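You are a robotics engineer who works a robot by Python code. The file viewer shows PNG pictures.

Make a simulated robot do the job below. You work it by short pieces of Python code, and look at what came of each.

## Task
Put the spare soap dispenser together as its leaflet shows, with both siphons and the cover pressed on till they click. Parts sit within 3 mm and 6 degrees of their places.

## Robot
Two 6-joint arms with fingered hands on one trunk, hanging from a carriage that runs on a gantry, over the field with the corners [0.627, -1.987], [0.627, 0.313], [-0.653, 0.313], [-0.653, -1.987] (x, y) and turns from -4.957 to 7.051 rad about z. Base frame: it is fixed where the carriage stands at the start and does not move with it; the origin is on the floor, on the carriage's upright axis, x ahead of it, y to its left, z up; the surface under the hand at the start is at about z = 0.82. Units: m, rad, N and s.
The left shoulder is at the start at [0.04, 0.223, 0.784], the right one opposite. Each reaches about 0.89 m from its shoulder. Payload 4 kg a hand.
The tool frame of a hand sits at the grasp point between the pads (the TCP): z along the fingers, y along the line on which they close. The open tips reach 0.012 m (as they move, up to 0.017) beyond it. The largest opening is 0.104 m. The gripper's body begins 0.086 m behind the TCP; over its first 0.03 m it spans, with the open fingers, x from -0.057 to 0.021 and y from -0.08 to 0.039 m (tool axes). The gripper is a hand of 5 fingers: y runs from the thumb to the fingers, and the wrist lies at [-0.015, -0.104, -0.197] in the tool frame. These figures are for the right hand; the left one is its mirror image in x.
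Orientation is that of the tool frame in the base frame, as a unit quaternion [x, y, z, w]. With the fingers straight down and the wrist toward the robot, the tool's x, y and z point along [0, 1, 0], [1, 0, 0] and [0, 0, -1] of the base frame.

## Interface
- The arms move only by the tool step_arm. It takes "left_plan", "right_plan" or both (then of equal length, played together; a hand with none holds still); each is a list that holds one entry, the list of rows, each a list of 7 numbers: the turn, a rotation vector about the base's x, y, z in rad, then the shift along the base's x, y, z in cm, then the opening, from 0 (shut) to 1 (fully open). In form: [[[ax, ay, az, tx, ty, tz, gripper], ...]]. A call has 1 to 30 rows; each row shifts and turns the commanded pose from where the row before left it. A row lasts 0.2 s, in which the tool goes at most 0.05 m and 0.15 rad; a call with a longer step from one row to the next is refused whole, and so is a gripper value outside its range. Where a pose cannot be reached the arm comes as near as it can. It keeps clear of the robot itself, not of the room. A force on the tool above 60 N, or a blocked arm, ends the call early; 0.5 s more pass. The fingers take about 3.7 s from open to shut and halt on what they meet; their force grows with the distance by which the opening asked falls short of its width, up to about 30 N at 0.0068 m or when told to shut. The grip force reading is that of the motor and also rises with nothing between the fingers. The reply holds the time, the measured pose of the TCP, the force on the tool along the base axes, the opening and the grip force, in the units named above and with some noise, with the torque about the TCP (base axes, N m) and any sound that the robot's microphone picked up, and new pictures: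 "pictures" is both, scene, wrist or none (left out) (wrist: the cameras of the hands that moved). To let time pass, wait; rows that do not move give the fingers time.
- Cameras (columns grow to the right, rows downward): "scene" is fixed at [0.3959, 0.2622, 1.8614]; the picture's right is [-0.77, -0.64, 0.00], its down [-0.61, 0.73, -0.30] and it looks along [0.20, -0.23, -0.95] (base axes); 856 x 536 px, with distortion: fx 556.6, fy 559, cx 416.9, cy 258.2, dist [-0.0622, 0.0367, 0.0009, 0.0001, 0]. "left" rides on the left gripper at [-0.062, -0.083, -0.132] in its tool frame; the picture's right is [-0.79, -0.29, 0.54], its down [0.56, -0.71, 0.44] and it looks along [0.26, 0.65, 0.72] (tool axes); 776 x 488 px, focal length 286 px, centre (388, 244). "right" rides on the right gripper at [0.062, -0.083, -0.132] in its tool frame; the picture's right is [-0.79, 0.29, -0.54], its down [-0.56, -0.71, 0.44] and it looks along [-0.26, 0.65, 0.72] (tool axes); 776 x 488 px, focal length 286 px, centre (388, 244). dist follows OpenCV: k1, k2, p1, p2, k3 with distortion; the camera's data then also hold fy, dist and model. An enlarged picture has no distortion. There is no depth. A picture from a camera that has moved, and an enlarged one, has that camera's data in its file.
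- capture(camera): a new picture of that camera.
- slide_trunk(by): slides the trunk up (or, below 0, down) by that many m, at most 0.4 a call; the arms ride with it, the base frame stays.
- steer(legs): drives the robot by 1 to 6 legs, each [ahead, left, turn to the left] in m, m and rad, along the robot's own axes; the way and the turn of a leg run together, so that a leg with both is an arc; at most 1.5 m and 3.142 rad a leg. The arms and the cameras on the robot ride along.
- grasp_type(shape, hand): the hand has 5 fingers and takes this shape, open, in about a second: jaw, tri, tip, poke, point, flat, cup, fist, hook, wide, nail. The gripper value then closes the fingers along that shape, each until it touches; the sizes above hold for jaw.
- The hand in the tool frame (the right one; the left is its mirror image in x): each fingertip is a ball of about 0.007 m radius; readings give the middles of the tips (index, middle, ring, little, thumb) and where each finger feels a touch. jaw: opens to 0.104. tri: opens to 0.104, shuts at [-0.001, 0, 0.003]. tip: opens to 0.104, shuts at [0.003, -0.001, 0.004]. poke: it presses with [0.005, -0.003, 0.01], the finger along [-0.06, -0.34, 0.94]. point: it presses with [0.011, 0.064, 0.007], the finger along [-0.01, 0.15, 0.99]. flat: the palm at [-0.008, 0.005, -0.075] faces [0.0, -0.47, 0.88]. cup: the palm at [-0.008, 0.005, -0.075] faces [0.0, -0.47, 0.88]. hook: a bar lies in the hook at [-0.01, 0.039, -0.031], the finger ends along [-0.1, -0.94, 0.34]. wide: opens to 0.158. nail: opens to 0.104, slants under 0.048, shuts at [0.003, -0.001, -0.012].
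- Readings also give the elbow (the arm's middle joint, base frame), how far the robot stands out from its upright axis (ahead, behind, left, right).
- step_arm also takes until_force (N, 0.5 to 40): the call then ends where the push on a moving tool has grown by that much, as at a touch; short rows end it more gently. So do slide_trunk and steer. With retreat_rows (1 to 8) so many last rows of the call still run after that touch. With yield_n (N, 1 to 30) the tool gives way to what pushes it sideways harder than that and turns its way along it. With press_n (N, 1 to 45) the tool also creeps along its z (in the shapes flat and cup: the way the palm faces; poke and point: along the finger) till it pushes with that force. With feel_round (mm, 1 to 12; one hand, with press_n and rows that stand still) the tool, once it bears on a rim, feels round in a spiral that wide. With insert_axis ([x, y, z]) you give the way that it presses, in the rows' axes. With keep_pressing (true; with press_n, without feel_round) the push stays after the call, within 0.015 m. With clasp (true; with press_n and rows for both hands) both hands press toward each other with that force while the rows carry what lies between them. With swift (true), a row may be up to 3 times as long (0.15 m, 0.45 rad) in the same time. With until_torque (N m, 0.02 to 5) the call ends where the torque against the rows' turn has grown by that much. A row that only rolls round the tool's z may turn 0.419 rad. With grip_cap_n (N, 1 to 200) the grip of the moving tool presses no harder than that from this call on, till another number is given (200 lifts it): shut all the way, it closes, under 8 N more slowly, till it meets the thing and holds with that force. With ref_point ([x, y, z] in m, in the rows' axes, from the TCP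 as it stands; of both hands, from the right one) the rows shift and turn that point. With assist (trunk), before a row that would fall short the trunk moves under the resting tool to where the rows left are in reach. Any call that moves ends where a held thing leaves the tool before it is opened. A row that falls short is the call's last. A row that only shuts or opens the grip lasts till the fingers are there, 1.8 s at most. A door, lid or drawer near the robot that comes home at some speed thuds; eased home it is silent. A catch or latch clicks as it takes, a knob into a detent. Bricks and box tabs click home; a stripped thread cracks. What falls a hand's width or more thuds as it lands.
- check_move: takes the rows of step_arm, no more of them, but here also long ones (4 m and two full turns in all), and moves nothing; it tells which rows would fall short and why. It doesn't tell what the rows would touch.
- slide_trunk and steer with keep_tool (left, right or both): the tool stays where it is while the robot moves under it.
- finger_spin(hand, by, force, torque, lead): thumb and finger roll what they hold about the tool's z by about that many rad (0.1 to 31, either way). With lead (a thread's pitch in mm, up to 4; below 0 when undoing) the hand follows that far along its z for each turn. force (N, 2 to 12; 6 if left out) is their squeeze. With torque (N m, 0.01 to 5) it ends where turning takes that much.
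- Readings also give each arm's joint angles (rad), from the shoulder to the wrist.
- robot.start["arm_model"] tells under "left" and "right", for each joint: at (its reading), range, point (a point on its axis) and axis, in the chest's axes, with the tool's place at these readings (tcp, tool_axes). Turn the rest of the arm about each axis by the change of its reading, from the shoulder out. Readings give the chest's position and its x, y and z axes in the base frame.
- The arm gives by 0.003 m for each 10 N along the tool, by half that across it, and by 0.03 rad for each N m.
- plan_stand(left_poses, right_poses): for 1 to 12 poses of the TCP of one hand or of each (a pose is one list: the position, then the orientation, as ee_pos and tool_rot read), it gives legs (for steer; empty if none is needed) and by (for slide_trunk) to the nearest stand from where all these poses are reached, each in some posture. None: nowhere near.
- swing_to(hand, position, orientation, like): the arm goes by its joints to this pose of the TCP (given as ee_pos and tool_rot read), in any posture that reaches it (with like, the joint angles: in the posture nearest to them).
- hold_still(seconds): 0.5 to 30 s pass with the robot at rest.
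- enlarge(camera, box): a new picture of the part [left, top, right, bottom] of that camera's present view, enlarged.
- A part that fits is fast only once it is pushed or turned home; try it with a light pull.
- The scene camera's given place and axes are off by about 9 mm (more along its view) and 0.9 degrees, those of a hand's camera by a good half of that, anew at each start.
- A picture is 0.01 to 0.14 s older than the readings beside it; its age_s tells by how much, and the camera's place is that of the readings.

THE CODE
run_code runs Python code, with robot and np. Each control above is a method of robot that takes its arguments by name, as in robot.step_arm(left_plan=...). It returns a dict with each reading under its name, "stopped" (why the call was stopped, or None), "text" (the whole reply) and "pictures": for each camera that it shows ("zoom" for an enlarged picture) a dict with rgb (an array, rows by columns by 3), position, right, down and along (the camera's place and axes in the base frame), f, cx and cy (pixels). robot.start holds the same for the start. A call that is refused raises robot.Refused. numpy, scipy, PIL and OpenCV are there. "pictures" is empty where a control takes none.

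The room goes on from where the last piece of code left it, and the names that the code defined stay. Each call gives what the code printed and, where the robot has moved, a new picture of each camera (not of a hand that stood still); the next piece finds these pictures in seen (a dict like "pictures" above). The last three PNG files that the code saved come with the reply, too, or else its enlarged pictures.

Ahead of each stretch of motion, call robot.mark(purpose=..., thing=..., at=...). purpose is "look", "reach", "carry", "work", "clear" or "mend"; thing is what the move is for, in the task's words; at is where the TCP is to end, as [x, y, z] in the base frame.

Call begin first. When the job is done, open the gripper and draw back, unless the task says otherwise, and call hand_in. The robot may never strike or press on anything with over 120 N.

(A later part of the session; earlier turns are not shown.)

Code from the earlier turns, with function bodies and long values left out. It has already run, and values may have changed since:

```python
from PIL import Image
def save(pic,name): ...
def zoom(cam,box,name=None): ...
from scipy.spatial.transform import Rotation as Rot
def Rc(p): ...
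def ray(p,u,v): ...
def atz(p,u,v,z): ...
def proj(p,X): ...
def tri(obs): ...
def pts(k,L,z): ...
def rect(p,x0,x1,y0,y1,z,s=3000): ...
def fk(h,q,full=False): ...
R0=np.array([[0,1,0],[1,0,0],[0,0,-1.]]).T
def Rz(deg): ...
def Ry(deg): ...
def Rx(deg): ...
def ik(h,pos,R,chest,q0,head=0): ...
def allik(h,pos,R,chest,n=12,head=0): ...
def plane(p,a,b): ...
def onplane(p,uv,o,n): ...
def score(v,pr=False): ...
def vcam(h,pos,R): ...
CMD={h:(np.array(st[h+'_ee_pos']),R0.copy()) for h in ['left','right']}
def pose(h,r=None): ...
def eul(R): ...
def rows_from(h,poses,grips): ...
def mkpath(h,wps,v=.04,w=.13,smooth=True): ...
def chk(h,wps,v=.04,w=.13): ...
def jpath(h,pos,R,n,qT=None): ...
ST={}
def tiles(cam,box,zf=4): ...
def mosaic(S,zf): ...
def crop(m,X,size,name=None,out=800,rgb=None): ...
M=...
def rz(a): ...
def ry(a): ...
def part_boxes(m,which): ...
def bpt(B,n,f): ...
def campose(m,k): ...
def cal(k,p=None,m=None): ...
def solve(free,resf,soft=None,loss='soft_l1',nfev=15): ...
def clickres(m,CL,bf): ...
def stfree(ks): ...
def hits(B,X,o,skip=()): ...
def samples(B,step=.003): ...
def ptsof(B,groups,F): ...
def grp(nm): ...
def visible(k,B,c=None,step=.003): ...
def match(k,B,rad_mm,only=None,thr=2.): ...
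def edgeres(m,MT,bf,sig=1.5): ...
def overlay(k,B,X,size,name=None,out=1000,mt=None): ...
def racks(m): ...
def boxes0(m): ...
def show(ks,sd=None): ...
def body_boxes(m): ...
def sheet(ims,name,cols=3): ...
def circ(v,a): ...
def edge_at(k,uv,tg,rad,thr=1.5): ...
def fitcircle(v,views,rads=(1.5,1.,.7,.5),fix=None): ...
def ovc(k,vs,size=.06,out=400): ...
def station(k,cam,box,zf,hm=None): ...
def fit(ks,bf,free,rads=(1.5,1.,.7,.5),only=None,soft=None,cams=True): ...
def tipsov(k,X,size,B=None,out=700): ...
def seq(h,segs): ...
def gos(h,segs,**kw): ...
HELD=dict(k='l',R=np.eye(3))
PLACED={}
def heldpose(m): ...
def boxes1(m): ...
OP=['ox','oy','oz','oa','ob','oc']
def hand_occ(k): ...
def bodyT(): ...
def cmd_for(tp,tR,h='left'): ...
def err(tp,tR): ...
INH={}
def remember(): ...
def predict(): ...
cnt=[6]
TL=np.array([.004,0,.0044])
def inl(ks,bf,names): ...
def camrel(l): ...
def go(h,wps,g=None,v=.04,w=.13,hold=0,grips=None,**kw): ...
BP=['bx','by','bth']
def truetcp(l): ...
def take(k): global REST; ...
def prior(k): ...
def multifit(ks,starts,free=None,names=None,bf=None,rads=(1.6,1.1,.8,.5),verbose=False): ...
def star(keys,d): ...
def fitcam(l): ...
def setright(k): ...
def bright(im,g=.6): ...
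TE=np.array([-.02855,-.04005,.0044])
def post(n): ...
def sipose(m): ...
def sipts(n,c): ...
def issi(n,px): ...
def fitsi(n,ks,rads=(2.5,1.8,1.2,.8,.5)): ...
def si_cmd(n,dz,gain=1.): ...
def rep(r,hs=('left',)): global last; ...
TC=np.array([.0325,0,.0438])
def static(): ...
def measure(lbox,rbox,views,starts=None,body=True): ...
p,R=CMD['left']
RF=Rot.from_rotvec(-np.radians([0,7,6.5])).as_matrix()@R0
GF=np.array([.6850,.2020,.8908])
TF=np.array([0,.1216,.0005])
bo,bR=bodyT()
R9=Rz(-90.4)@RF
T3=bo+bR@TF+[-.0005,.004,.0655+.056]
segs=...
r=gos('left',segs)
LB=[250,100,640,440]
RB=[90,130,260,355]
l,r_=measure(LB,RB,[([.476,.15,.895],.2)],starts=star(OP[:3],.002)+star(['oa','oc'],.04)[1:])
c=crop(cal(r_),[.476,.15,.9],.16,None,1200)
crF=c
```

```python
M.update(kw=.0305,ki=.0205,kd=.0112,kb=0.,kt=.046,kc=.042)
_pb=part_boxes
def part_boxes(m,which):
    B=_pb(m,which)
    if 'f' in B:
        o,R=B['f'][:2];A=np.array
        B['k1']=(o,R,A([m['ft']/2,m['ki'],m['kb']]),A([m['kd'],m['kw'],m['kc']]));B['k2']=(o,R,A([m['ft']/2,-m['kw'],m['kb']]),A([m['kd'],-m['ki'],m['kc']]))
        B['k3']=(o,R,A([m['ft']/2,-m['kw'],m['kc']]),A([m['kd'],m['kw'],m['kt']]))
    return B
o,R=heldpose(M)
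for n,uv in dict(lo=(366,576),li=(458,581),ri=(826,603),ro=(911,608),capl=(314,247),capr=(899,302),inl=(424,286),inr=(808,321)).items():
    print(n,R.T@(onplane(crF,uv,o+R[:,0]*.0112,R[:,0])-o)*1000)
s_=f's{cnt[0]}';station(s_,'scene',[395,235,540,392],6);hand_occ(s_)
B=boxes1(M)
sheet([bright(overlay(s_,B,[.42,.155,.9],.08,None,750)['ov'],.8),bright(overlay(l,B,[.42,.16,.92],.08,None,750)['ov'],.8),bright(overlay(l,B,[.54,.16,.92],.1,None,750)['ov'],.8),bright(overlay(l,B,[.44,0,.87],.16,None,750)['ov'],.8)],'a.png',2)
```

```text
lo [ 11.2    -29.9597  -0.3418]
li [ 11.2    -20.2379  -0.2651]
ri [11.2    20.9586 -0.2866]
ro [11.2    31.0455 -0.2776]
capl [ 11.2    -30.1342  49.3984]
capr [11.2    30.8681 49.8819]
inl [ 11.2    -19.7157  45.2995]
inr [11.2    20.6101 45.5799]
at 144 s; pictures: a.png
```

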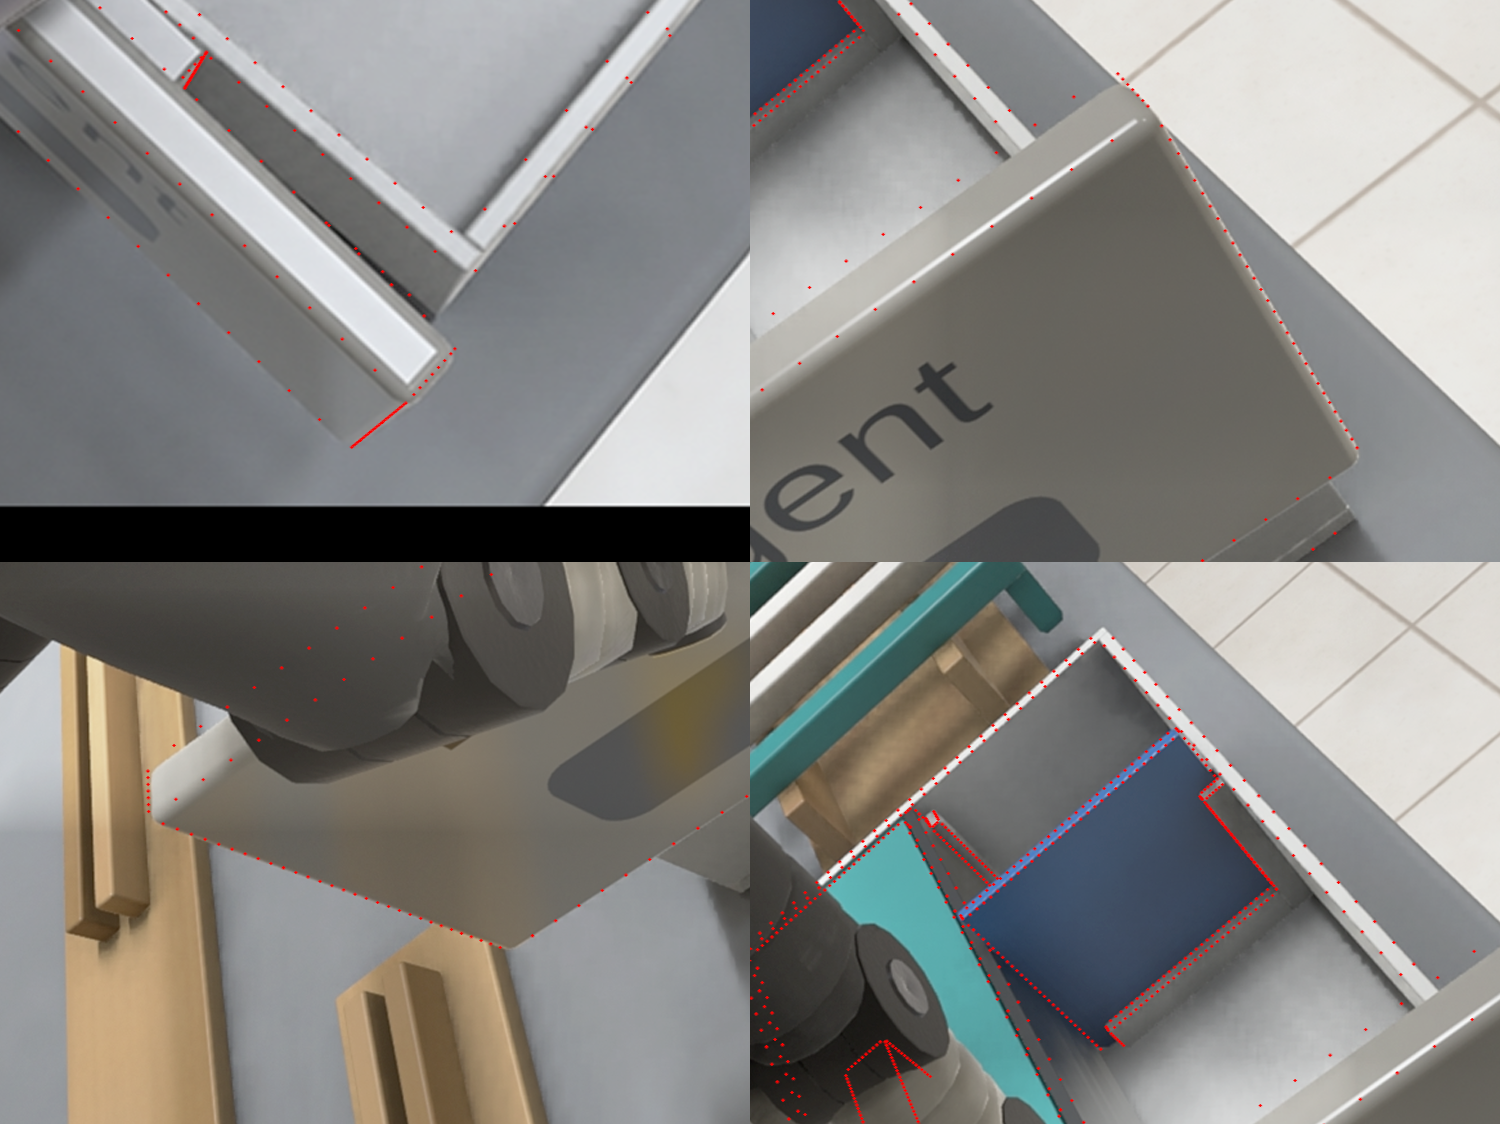

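```python
M.update(ki=.0206,kt=.0497,kc=.0455,kb=-.0003)
_vis=visible
def visible(k,B,c=None,step=.003):
    c=c or cal(k);out=_vis(k,B,c,step);nm,F=out[0],out[1];ok=np.ones(len(nm),bool)
    if 'f' in B:
        o,R,lo,hi=B['f'];v=(c['position']-o)@R
        front=((F==1)&(v>hi))|((F==0)&(v<lo));ok&=~((nm=='f')&(front.sum(1)!=1))
    ok&=~((nm=='tplate')&(F[:,2]>.85))
    return tuple(a[ok] for a in out)
def fit3(l,r_,s_,extra=[],rads=(1.2,.9,.7,.5)):
    on=static()+list(part_boxes(M,'f'))+['tplate']
    return fit([l,r_,s_],boxes1,OP+BP+stfree([l])+extra,rads,cams=False,only=on,soft={k:.001 for k in extra})
sv=dict(M)
for ks_ in ([s_],[r_]): fit(ks_,boxes1,BP,(1,.7,.5),cams=False,only=static())
mt=fit3(l,r_,s_,['fH','fL','kd','kw','ki']);err(TF,Rz(-90))
for t in mt:
    q=edgeres(M,[t],boxes1,1);print(t['k'],[(str(e),int((t['eid']==e).sum()),round(float(np.median(q[t['eid']==e])),1)) for e in np.unique(t['eid']) if (t['eid']==e).sum()>5])
B=boxes1(M)
sheet([bright(overlay(s_,B,[.42,.155,.9],.08,None,750)['ov'],.8),bright(overlay(l,B,[.42,.16,.92],.08,None,750)['ov'],.8),bright(overlay(l,B,[.54,.16,.92],.1,None,750)['ov'],.8),bright(overlay(r_,B,[.476,.15,.89],.1,None,750)['ov'],.8)],'a.png',2)
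```

```text
fit [('s31', 323, 0.32)]
bx=475.46(0.02) by=34.21(0.03) bth=-6.67(0.34)
fit [('r31', 367, 0.3)]
bx=475.48(0.01) by=34.41(0.02) bth=-6.55(0.21)
fit [('l31', 332, 0.43), ('r31', 575, 0.32), ('s31', 377, 0.43)]
ox=480.94(0.03) oy=160.53(0.05) oz=878.10(0.05) oa=7.48(0.89) ob=-35.04(0.64) oc=-55.33(0.69) bx=475.48(0.01) by=34.37(0.02) bth=-6.61(0.17) l31_0=-2.25(0.14) l31_1=1.52(0.12) l31_2=0.17(0.08) l31_3=-1.08(0.37) l31_4=5.37(0.44) l31_5=2.44(0.52) fH=70.73(0.07) fL=69.94(0.03) kd=10.97(0.10) kw=30.63(0.03) ki=20.42(0.04)
ERR mm [ 4.62  4.58 57.49] deg [ 0.44 -2.01 -2.79]
l31 [('f100', 30, -0.1), ('f111', 14, 0.3), ('f200', 23, -0.3), ('f201', 23, -0.4), ('gbp210', 11, 0.4), ('gbp211', 11, 0.6), ('gmm201', 7, 0.5), ('rbp001', 16, -0.6), ('rbp011', 14, 0.8), ('tplate010', 17, 0.4), ('tplate200', 7, 0.2), ('tplate201', 9, 0.9), ('tplate211', 11, 0.1), ('wxm101', 23, 0.3), ('wxm111', 23, 0.0), ('wym001', 20, -0.5), ('wym011', 20, 0.2), ('wyp010', 16, -0.2)]
r31 [('f101', 19, 0.3), ('f110', 25, 0.1), ('f210', 23, 0.1), ('f211', 23, 0.6), ('gbm210', 10, 0.3), ('gbm211', 11, -0.4), ('gpm200', 13, -0.2), ('k1210', 15, -0.3), ('k1211', 15, -0.4), ('k2210', 14, -0.1), ('k2211', 15, -0.7), ('k3110', 14, -0.2), ('k3111', 20, 0.2), ('rbm001', 16, -0.3), ('rbm011', 16, 0.5), ('wxm101', 30, -0.1), ('wxm111', 29, 0.2), ('wxp101', 30, 0.1), ('wxp111', 30, -0.2), ('wym000', 30, 0.6), ('wym001', 30, -0.2), ('wym011', 30, 0.4), ('wyp001', 30, -0.5), ('wyp011', 18, 0.5)]
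s31 [('f100', 10, 0.3), ('f111', 10, -0.4), ('f200', 19, -0.9), ('gbp211', 11, 0.4), ('gmm201', 13, -0.2), ('gmm211', 13, 0.7), ('k2210', 11, -0.5), ('rbp001', 16, 0.5), ('rbp011', 16, 0.4), ('wxm100', 30, 0.0), ('wxm101', 29, -0.2), ('wxm111', 30, 0.2), ('wxp101', 25, 0.2), ('wxp111', 25, 0.4), ('wym001', 30, -0.7), ('wym011', 30, -0.9), ('wyp001', 11, -0.3), ('wyp010', 6, -0.5)]
at 144 s; pictures: a.png
```

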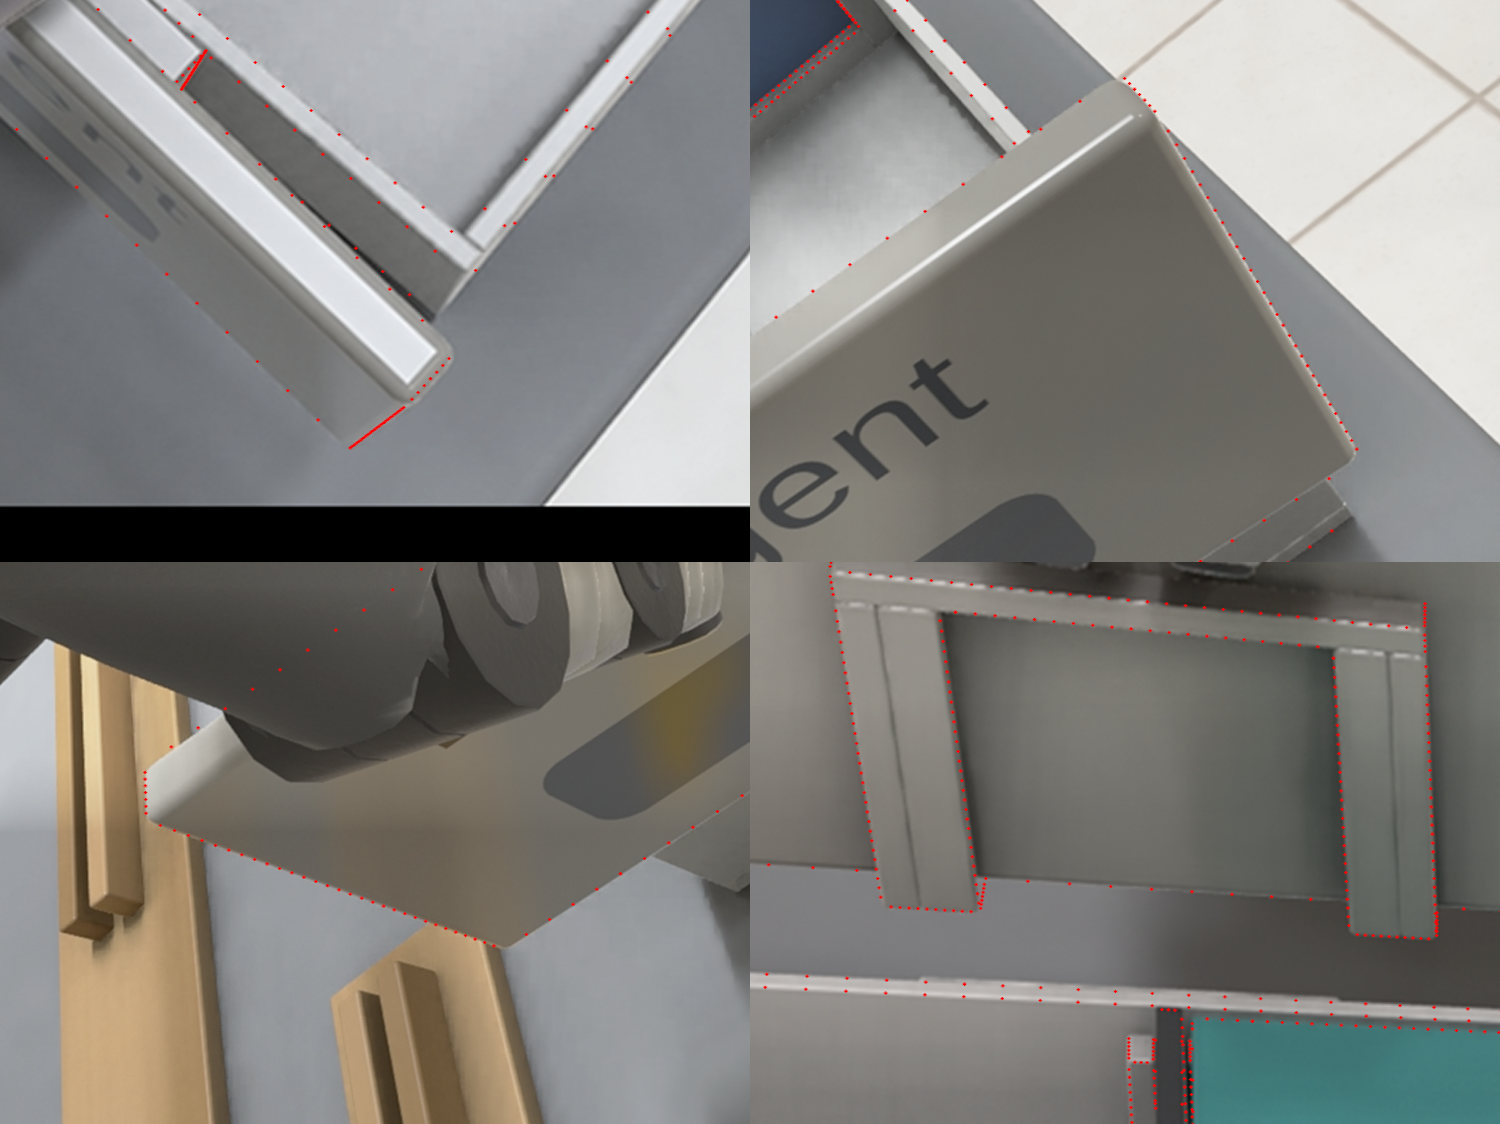

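```python
remember();INH['cam']=camrel(l)
def meas3():
    global l,r_,s_
    l,r_=measure(LB,RB,[([.476,.15,.895],.2)],starts=star(['ox'],.001))
    s_=f's{cnt[0]}';station(s_,'scene',[395,235,540,392],6);hand_occ(s_);fit3(l,r_,s_,rads=(1.,.7,.5));INH['cam']=camrel(l);e=err(TF,Rz(-90))
    B=boxes1(M);z=M['oz']
    sheet([bright(overlay(s_,B,[.43,.155,z+.02],.09,None,750)['ov'],.8),bright(overlay(l,B,[.47,.16,z+.03],.18,None,750)['ov'],.8),bright(overlay(r_,B,[.476,.15,z+.02],.17,None,750)['ov'],.8),bright(overlay(r_,B,[.476,.15,.875],.08,None,750)['ov'],.8)],'a.png',2)
    return e
r=gos('left',[(*cmd_for(TF+[0,.0006,.054],Rz(-90)),.003),(*cmd_for(TF+[0,.0006,.051],Rz(-90)),.002)])
meas3()
```

```text
in hand [ 4.3256 -9.1914 63.4816] [1.899  7.437  3.9428]
t 145.2 stopped  []
  left [0.4724 0.1566 0.9369] eul [-94.12   2.    -7.62] F [-0.4, 0.3, -0.6] Fm None T [0.03, 0.0, 0.03] w 0.0004 ff 25.3 | cmd [0.4731 0.1559 0.9358]
  multi ['r32'] [(314, [475.5, 34.4, -6.5])] [314, 314, 314, 290, 231]
  multi ['l32'] [(144, [0.1, 2.0, -0.1])] [144, 109, 108, 108, 102, 89, 55]
fit [('l32', 193, 0.43)]
l32_0=-0.50(0.34) l32_1=2.06(0.30) l32_2=-0.25(0.20) l32_3=0.11(0.87) l32_4=1.64(0.92) l32_5=0.48(0.74)
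  multi ['l32', 'r32'] [(211, [473.9, 156.1, 871.8, -13.8, 17.0, -14.8])] [211, 211, 184]
fit [('l32', 287, 0.42), ('r32', 585, 0.32)]
ox=473.86(0.03) oy=156.11(0.06) oz=871.87(0.05) oa=-11.03(1.04) ob=19.13(0.67) oc=-9.87(0.78) bx=475.48(0.01) by=34.38(0.02) bth=-6.49(0.20) l32_0=-1.52(0.17) l32_1=1.41(0.15) l32_2=-0.90(0.08) l32_3=-1.81(0.44) l32_4=4.04(0.54) l32_5=1.76(0.64)
in hand [ 3.1159 -8.376  64.4268] [0.6119 7.0202 3.7426]
true tcp [0.474  0.1572 0.9363] cmd [0.4731 0.1559 0.9358]
fit [('l32', 339, 0.4), ('r32', 584, 0.3), ('s32', 380, 0.39)]
ox=473.86(0.03) oy=156.02(0.04) oz=871.96(0.04) oa=-10.22(0.86) ob=19.18(0.62) oc=-9.71(0.64) bx=475.47(0.01) by=34.36(0.02) bth=-6.57(0.17) l32_0=-1.68(0.14) l32_1=1.22(0.11) l32_2=-0.84(0.07) l32_3=-2.23(0.34) l32_4=4.44(0.44) l32_5=1.82(0.50)
ERR mm [-2.41  0.05 51.35] deg [-0.59  1.1  -0.18]
at 145 s; pictures: scene, left, a.png
```

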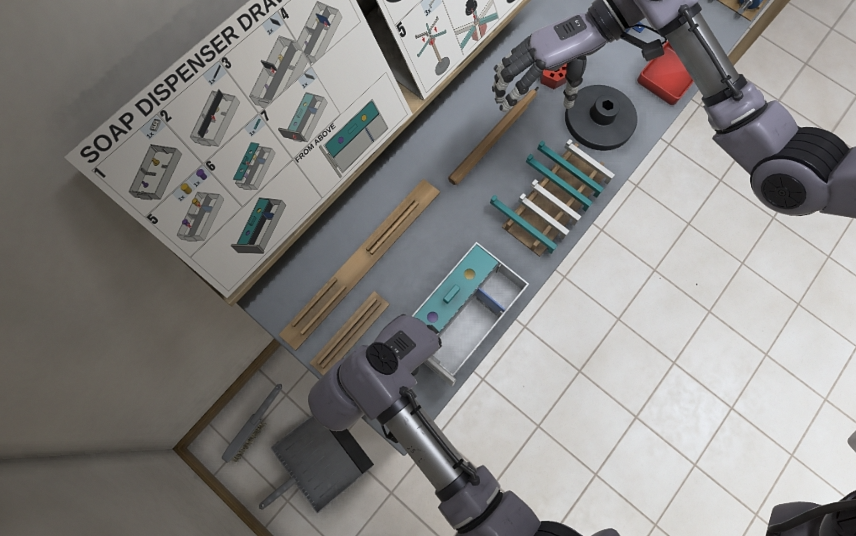

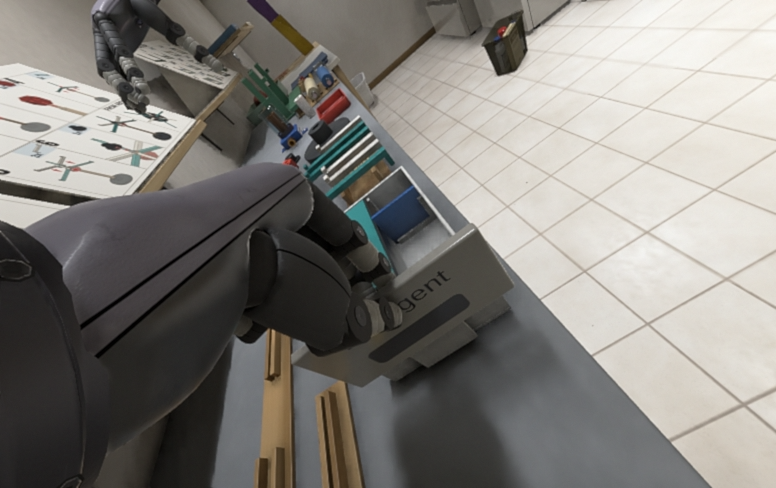

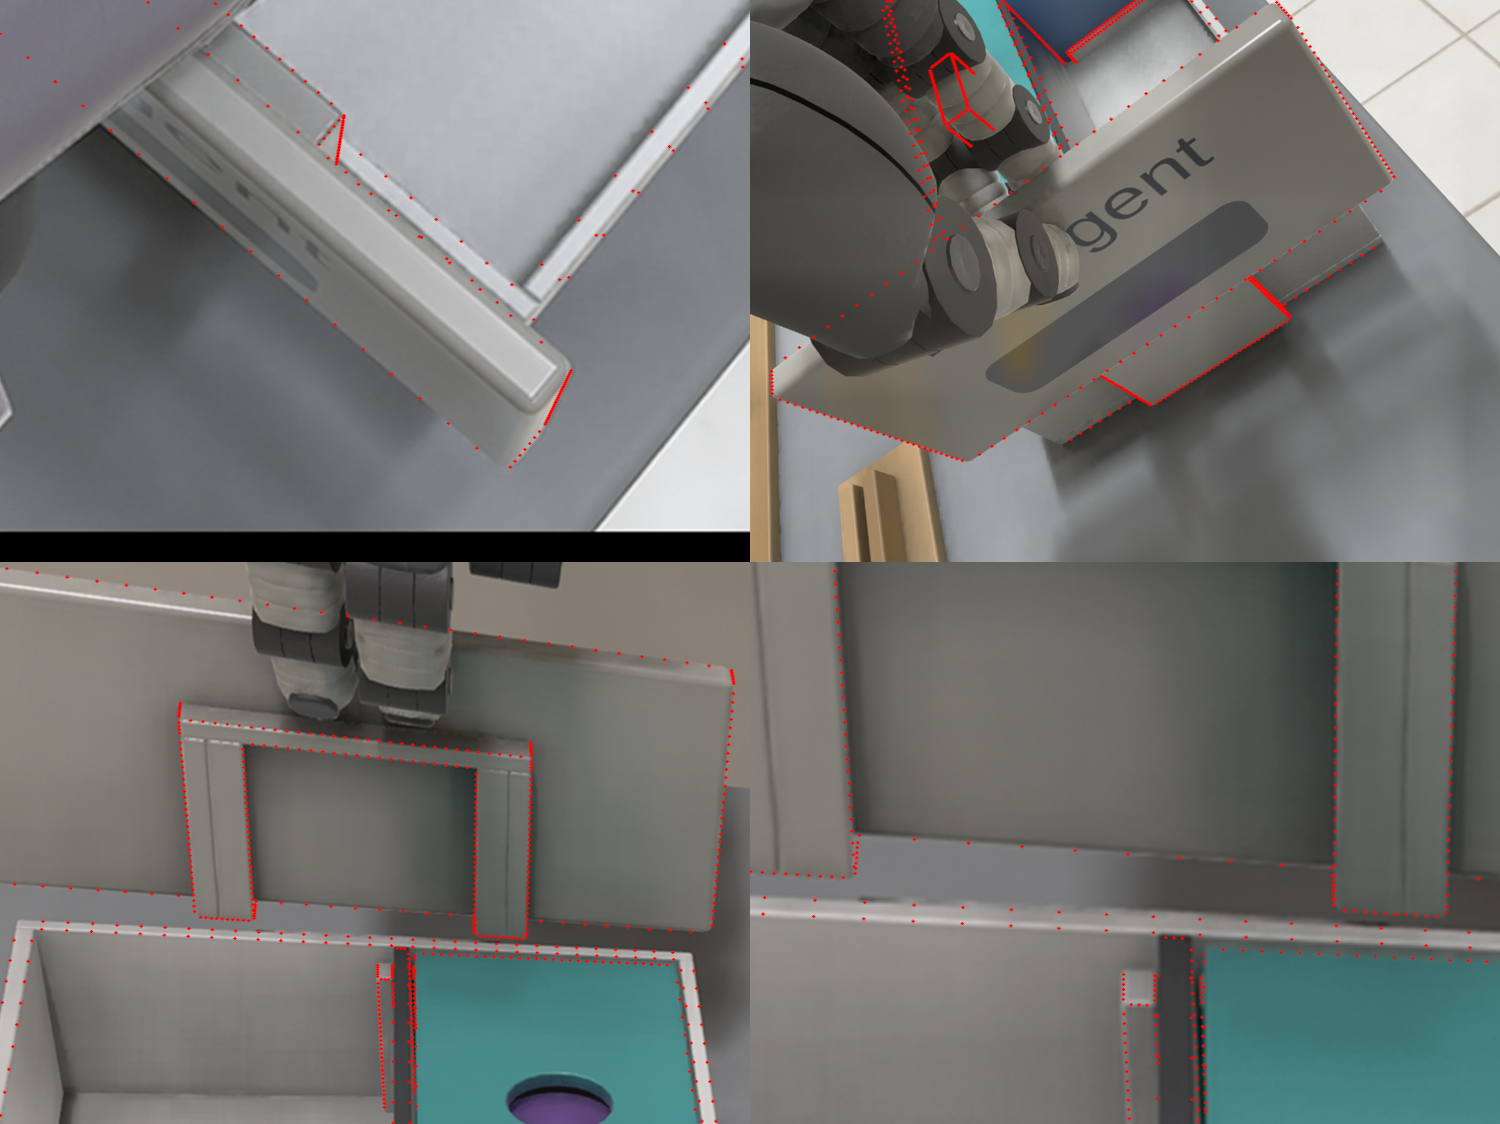

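```python
r=gos('left',[(*cmd_for(TF+[-.0003,.0006,.0507],Rz(-90)),.0006),(*cmd_for(TF+[-.0003,.0006,.0468],Rz(-90)),.0015)],until_force=2.5)
meas3()
```

```text
t 146.4 stopped  []
  left [0.4743 0.1565 0.9324] eul [-94.07   1.05  -6.96] F [1.1, 0.6, -1.0] Fm None T [-0.02, -0.02, 0.0] w 0.0004 ff 25.9 | cmd [0.474  0.1558 0.9312]
  multi ['r33'] [(315, [475.5, 34.2, -6.6])] [315, 315, 315, 303, 237]
  multi ['l33'] [(140, [-0.6, 1.4, 0.7])] [140, 140, 124, 105, 95, 95, 57]
fit [('l33', 185, 0.39)]
l33_0=-0.66(0.34) l33_1=1.02(0.30) l33_2=0.58(0.20) l33_3=-1.26(0.88) l33_4=-0.02(0.93) l33_5=0.20(0.75)
  multi ['l33', 'r33'] [(209, [475.4, 156.5, 867.9, -0.9, 0.2, -11.1])] [209, 208, 208]
fit [('l33', 266, 0.4), ('r33', 577, 0.3)]
ox=475.42(0.03) oy=156.51(0.07) oz=868.03(0.06) oa=1.65(1.18) ob=0.64(0.71) oc=-8.47(0.88) bx=475.48(0.01) by=34.17(0.02) bth=-6.55(0.20) l33_0=-1.25(0.18) l33_1=0.66(0.15) l33_2=0.21(0.09) l33_3=-2.36(0.45) l33_4=1.44(0.56) l33_5=0.48(0.64)
in hand [ 1.7286 -7.9511 63.8645] [0.7326 7.0883 3.645 ]
true tcp [0.474  0.1568 0.932 ] cmd [0.474  0.1558 0.9312]
fit [('l33', 323, 0.48), ('r33', 578, 0.27), ('s33', 379, 0.34)]
ox=475.35(0.03) oy=156.60(0.05) oz=868.06(0.04) oa=4.30(0.89) ob=2.31(0.65) oc=-5.29(0.68) bx=475.47(0.01) by=34.20(0.02) bth=-6.55(0.17) l33_0=-1.71(0.14) l33_1=0.16(0.11) l33_2=-0.23(0.07) l33_3=-3.82(0.35) l33_4=2.26(0.46) l33_5=2.49(0.50)
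ERR mm [-0.92  0.79 47.45] deg [0.25 0.13 0.07]
at 146 s; pictures: scene, left, a.png
```

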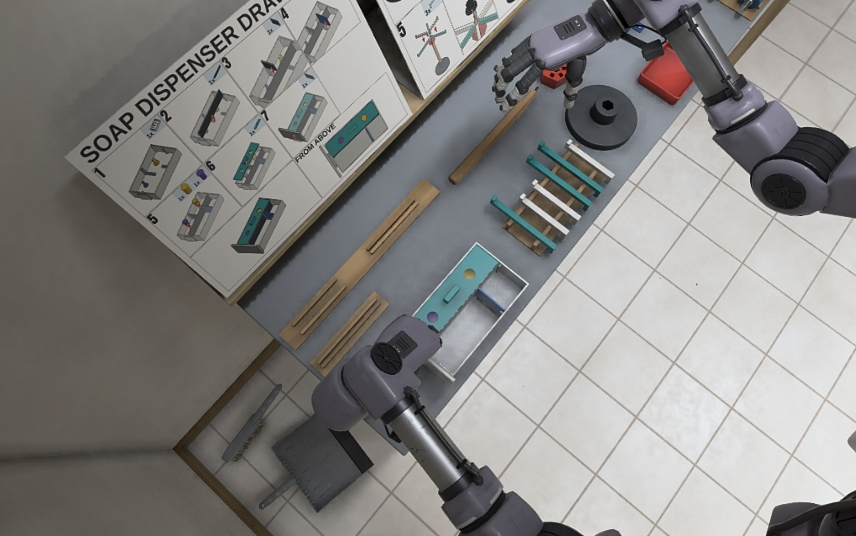

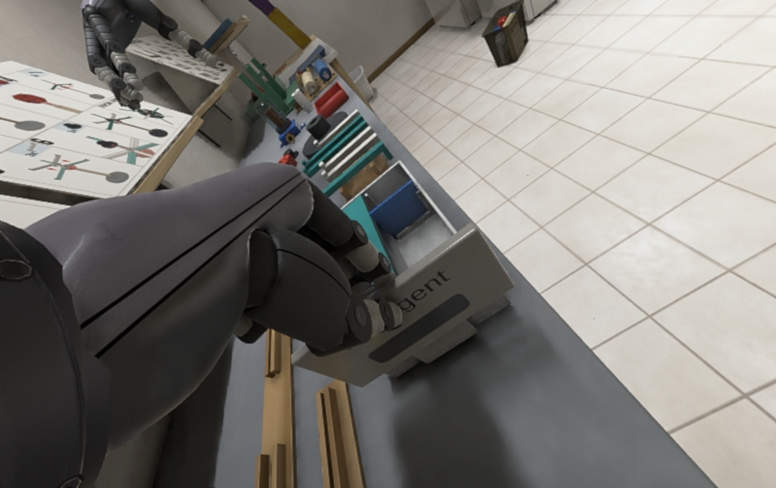

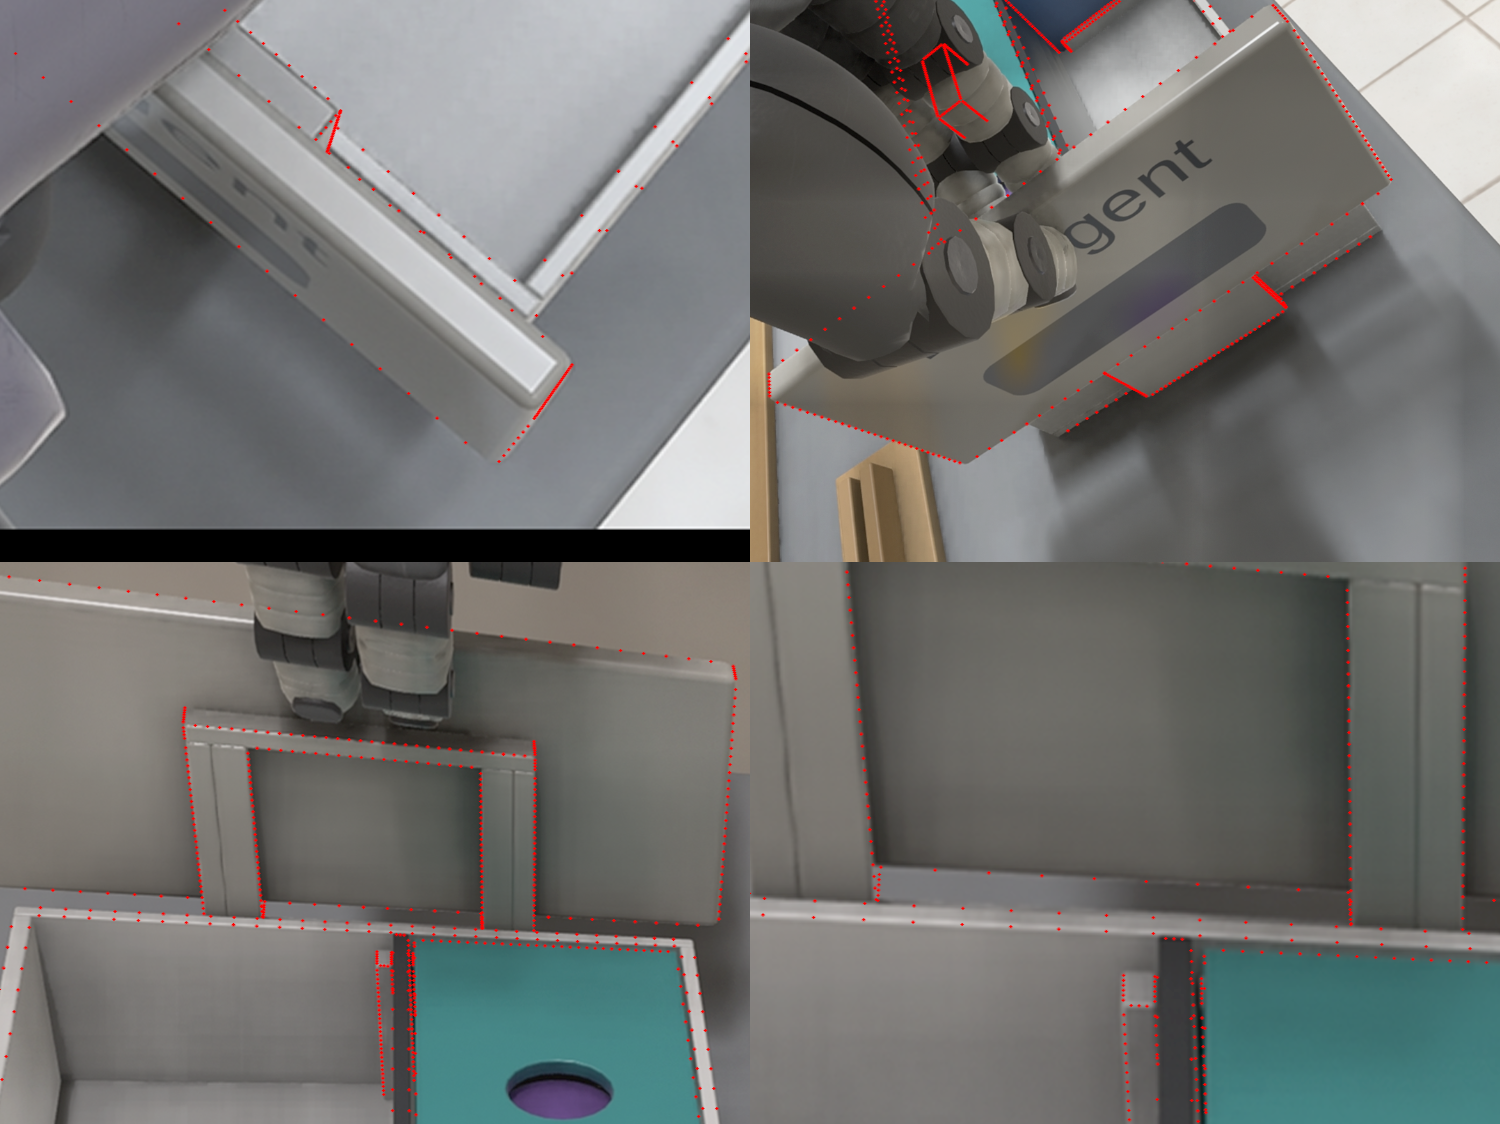

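```python
p,R=CMD['left'];d=np.array([.0007,-.0006,0])
r=gos('left',[(p+d+[0,0,-.0005],R,.002),(p+d+[0,0,-.008],R,.0015),(p+d+[0,0,-.044],R,.004),(p+d+[0,0,-.050],R,.0015)],until_force=3.5)
meas3()
```

```text
t 150.8 stopped stopped in row 19 (left hand): the force on the tool changed by as much as was asked; the  []
  left [0.4758 0.1547 0.8857] eul [-94.07   1.05  -6.96] F [0.0, 0.3, -0.8] Fm None T [-0.03, 0.01, -0.01] w 0.0003 ff 25.9 | cmd [0.4747 0.1552 0.8857]
  multi ['r34'] [(300, [475.6, 34.1, -7.5])] [300, 300, 299, 224, 172]
  multi ['l34'] [(122, [0.1, 1.8, 1.0])] [122, 122, 122, 98, 90, 80, 60]
fit [('l34', 181, 0.46)]
l34_0=-0.69(0.27) l34_1=2.27(0.25) l34_2=0.60(0.36) l34_3=1.29(0.80) l34_4=2.38(0.86) l34_5=0.71(0.79)
  multi ['l34', 'r34'] [(123, [476.8, 155.1, 820.3, -5.4, 2.5, -9.3])] [123, 121, 98]
fit [('l34', 277, 0.35), ('r34', 452, 0.31)]
ox=476.88(0.06) oy=155.38(0.11) oz=820.34(0.10) oa=-3.68(1.23) ob=1.72(1.04) oc=-7.36(0.85) bx=475.62(0.01) by=34.10(0.02) bth=-7.37(0.20) l34_0=-0.89(0.20) l34_1=2.24(0.21) l34_2=0.15(0.14) l34_3=0.84(0.61) l34_4=2.90(0.67) l34_5=1.00(0.69)
in hand [ 1.6554 -8.7364 64.7646] [0.6856 6.7807 3.7098]
true tcp [0.4759 0.1562 0.8851] cmd [0.4747 0.1552 0.8857]
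fit [('l34', 277, 0.36), ('r34', 465, 0.3), ('s34', 387, 0.32)]
ox=476.91(0.04) oy=155.60(0.07) oz=820.73(0.07) oa=-1.03(0.98) ob=-0.21(0.83) oc=-5.26(0.78) bx=475.60(0.01) by=34.11(0.02) bth=-7.16(0.17) l34_0=-1.23(0.17) l34_1=1.73(0.14) l34_2=-0.26(0.11) l34_3=-0.94(0.45) l34_4=3.73(0.62) l34_5=1.52(0.63)
ERR mm [ 0.44 -0.1   0.12] deg [-0.06 -0.01  0.11]
at 151 s; pictures: scene, left, a.png
```

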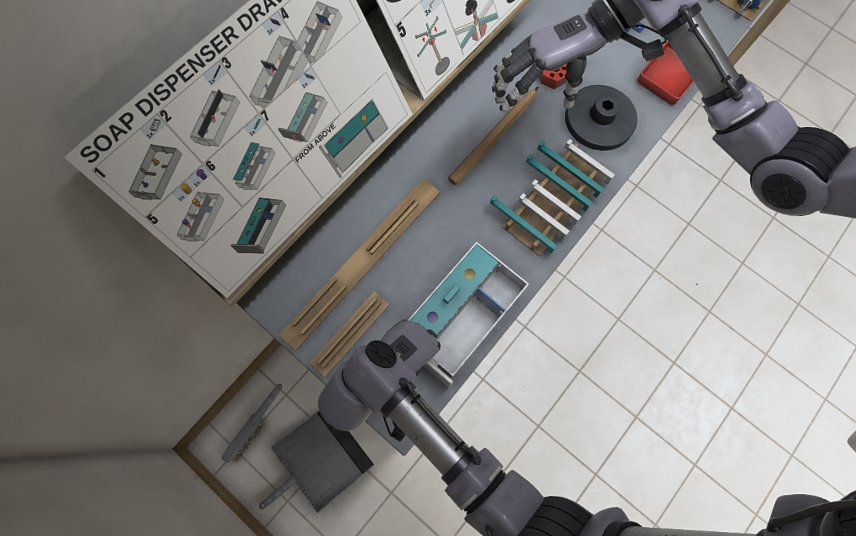

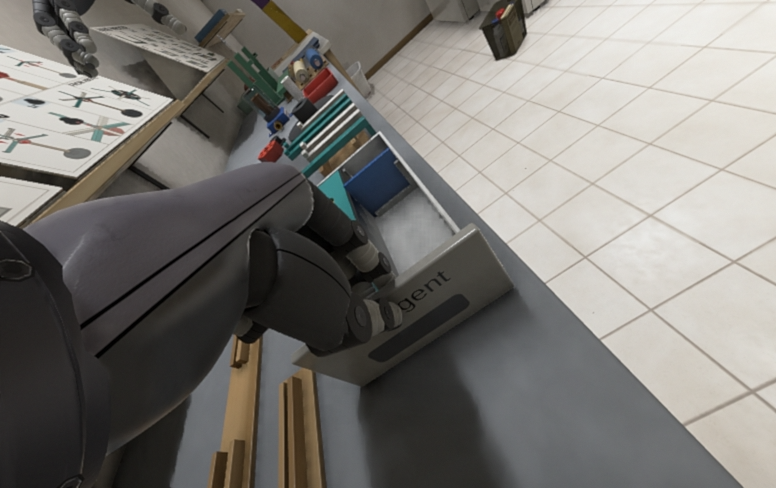

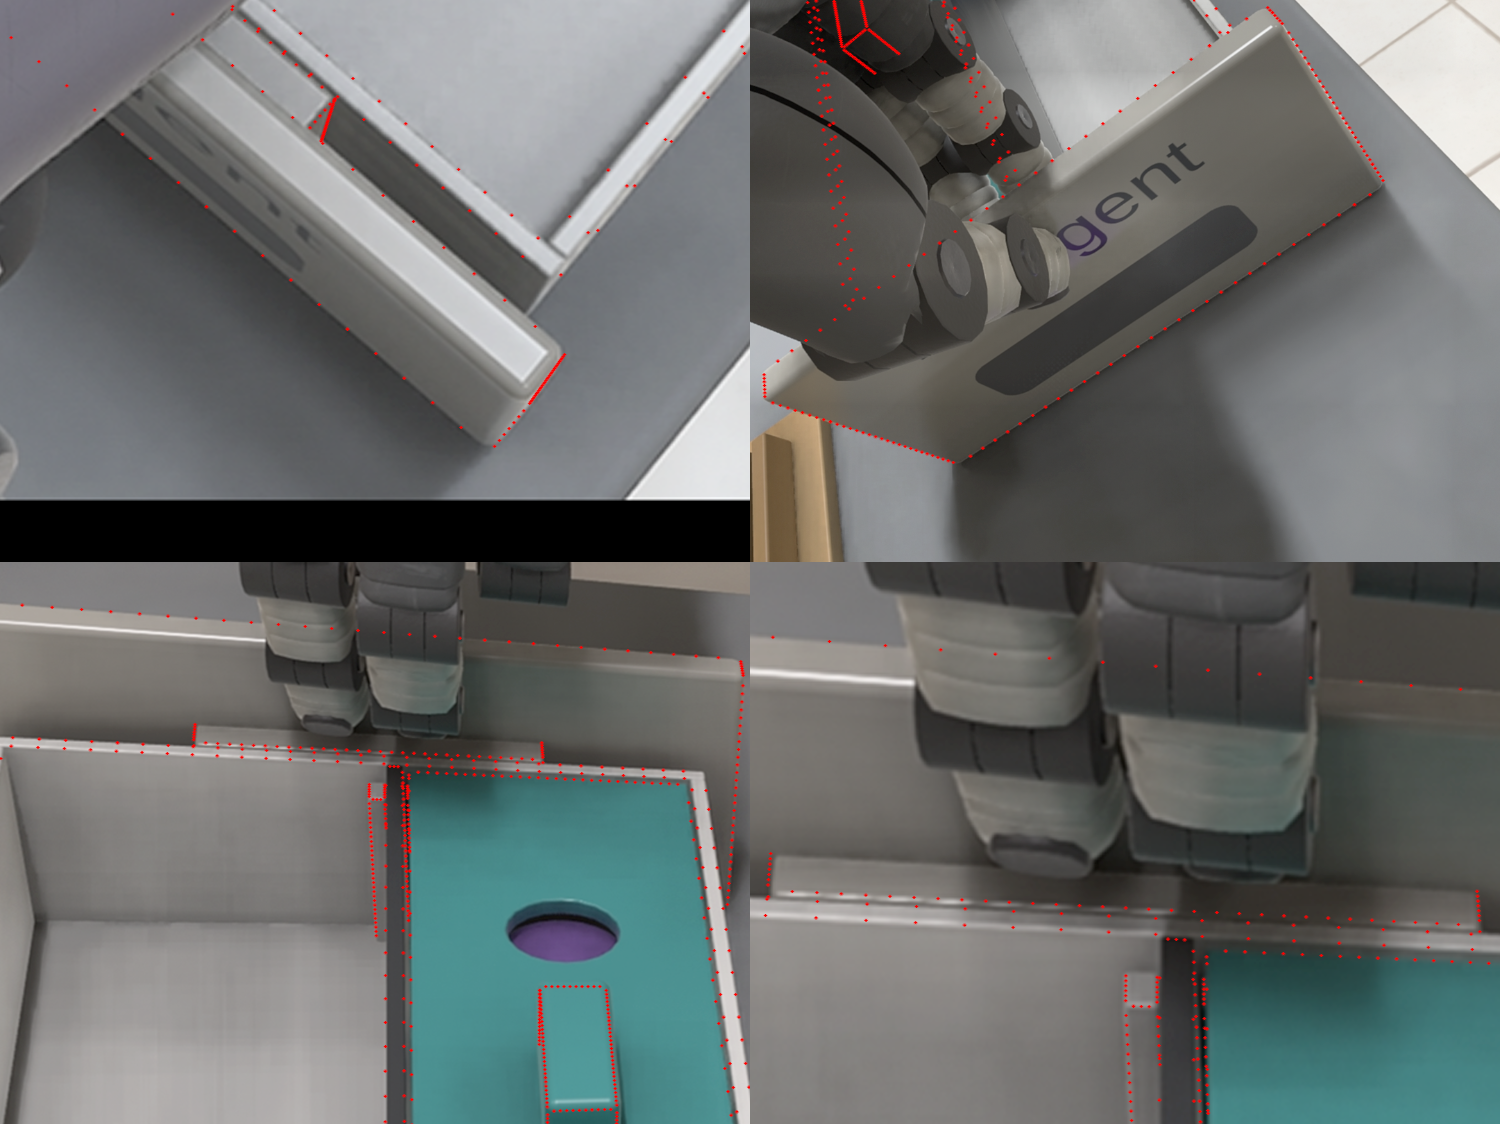

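```python
robot.mark(purpose='clear',thing='front panel',at=[.47,.27,.99])
r=go('left',[],g=.24,hold=1)
p,R=CMD['left'];segs=[(p+[0,0,.03],R,.012),([.47,.27,.99],Rz(-80)@R0,.025)]
chk('left',seq('left',segs),.0499,.1499)
r=gos('left',segs,g=.7,grips=[.24,.26])
cnt[0]+=1;l=f'l{cnt[0]}';r_=f'r{cnt[0]}';s_=f's{cnt[0]}'
station(r_,'right',[90,160,260,355],6);hand_occ(r_);setright(r_);station(s_,'scene',[385,235,540,392],6);hand_occ(s_)
on=static()+list(part_boxes(M,'f'))
fit([r_,s_],boxes1,OP+BP,(1.2,.8,.5),cams=False,only=on);print('panel');err(TF,Rz(-90))
svO={k:M[k] for k in OP};bo,bR=bodyT();o,Rf=heldpose(M)
for n,b in part_boxes(M,'f').items(): PLACED[n]=(bR.T@(o-bo),bR.T@Rf,b[2],b[3])
for k,tp,tR in [('l',TL,np.eye(3)),('e',TE,Rz(-90)),('c',TC+[0,0,.001],np.eye(3))]:
    sv={n:PLACED.pop(n) for n in part_boxes(M,k)};HELD.update(k=k,R=tR);M.update(zip(OP,[*(bo+bR@tp),0,0,M['bth']]))
    fit([r_,s_],boxes1,OP,(1.,.7,.5),cams=False,only=list(sv),soft={a:.003 for a in OP[:3]});print(k);err(tp,tR);PLACED.update(sv)
HELD['k']=None
save(ST[r_]['m'],'a.png');save(ST[s_]['m'],'b.png')
```

```text
t 152.3 stopped  []
  left [0.4759 0.1547 0.8856] eul [-94.07   1.05  -6.96] F [0.7, 0.1, 0.9] Fm [-0.16, 0.32, 0.19] T [0.02, 0.01, -0.02] w 0.0281 ff 0.0 | cmd [0.4747 0.1552 0.8857]
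every row is in reach
left fingertips at the last pose, as now bent (base frame): [[0.467, 0.249, 0.987], [0.483, 0.252, 0.986], [0.494, 0.281, 1.046], [0.51, 0.286, 1.052], [0.467, 0.291, 0.988]]
t 154.6 stopped  []
  left [0.4697 0.2687 0.9892] eul [-80.36   0.2   -0.36] F [0.7, -0.6, -0.6] Fm None T [0.01, -0.04, 0.01] w 0.0693 ff 0.0 | cmd [0.47 0.27 0.99]
fit [('r35', 479, 0.41), ('s35', 515, 0.52)]
ox=476.69(0.05) oy=155.53(0.05) oz=820.06(0.06) oa=-5.33(1.12) ob=-0.72(1.09) oc=-7.43(0.76) bx=475.43(0.01) by=33.65(0.02) bth=-7.36(0.18)
panel
ERR mm [ 0.36  0.28 -0.55] deg [-0.31 -0.04 -0.  ]
fit [('r35', 78, 0.38), ('s35', 74, 0.33)]
ox=479.83(0.14) oy=34.31(0.12) oz=823.56(0.15) oa=6.51(1.26) ob=-10.22(3.30) oc=-6.10(0.32)
l
ERR mm [ 0.39  0.69 -0.95] deg [ 0.38 -0.58  0.07]
fit [('r35', 65, 0.15), ('s35', 76, 0.23)]
ox=446.80(0.13) oy=-5.00(0.62) oz=824.36(0.06) oa=20.18(11.29) ob=3.28(2.81) oc=-18.47(2.24)
e
ERR mm [ 0.2   1.19 -0.15] deg [ 1.16  0.19 -0.64]
fit [('r35', 127, 0.26), ('s35', 173, 0.61)]
ox=508.10(0.02) oy=33.36(0.04) oz=864.76(0.07) oa=2.41(0.59) ob=4.06(2.47) oc=-5.91(0.34)
c
ERR mm [ 0.17 -0.05 -0.15] deg [0.14 0.23 0.08]
at 155 s; pictures: scene, left, a.png, b.png
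```

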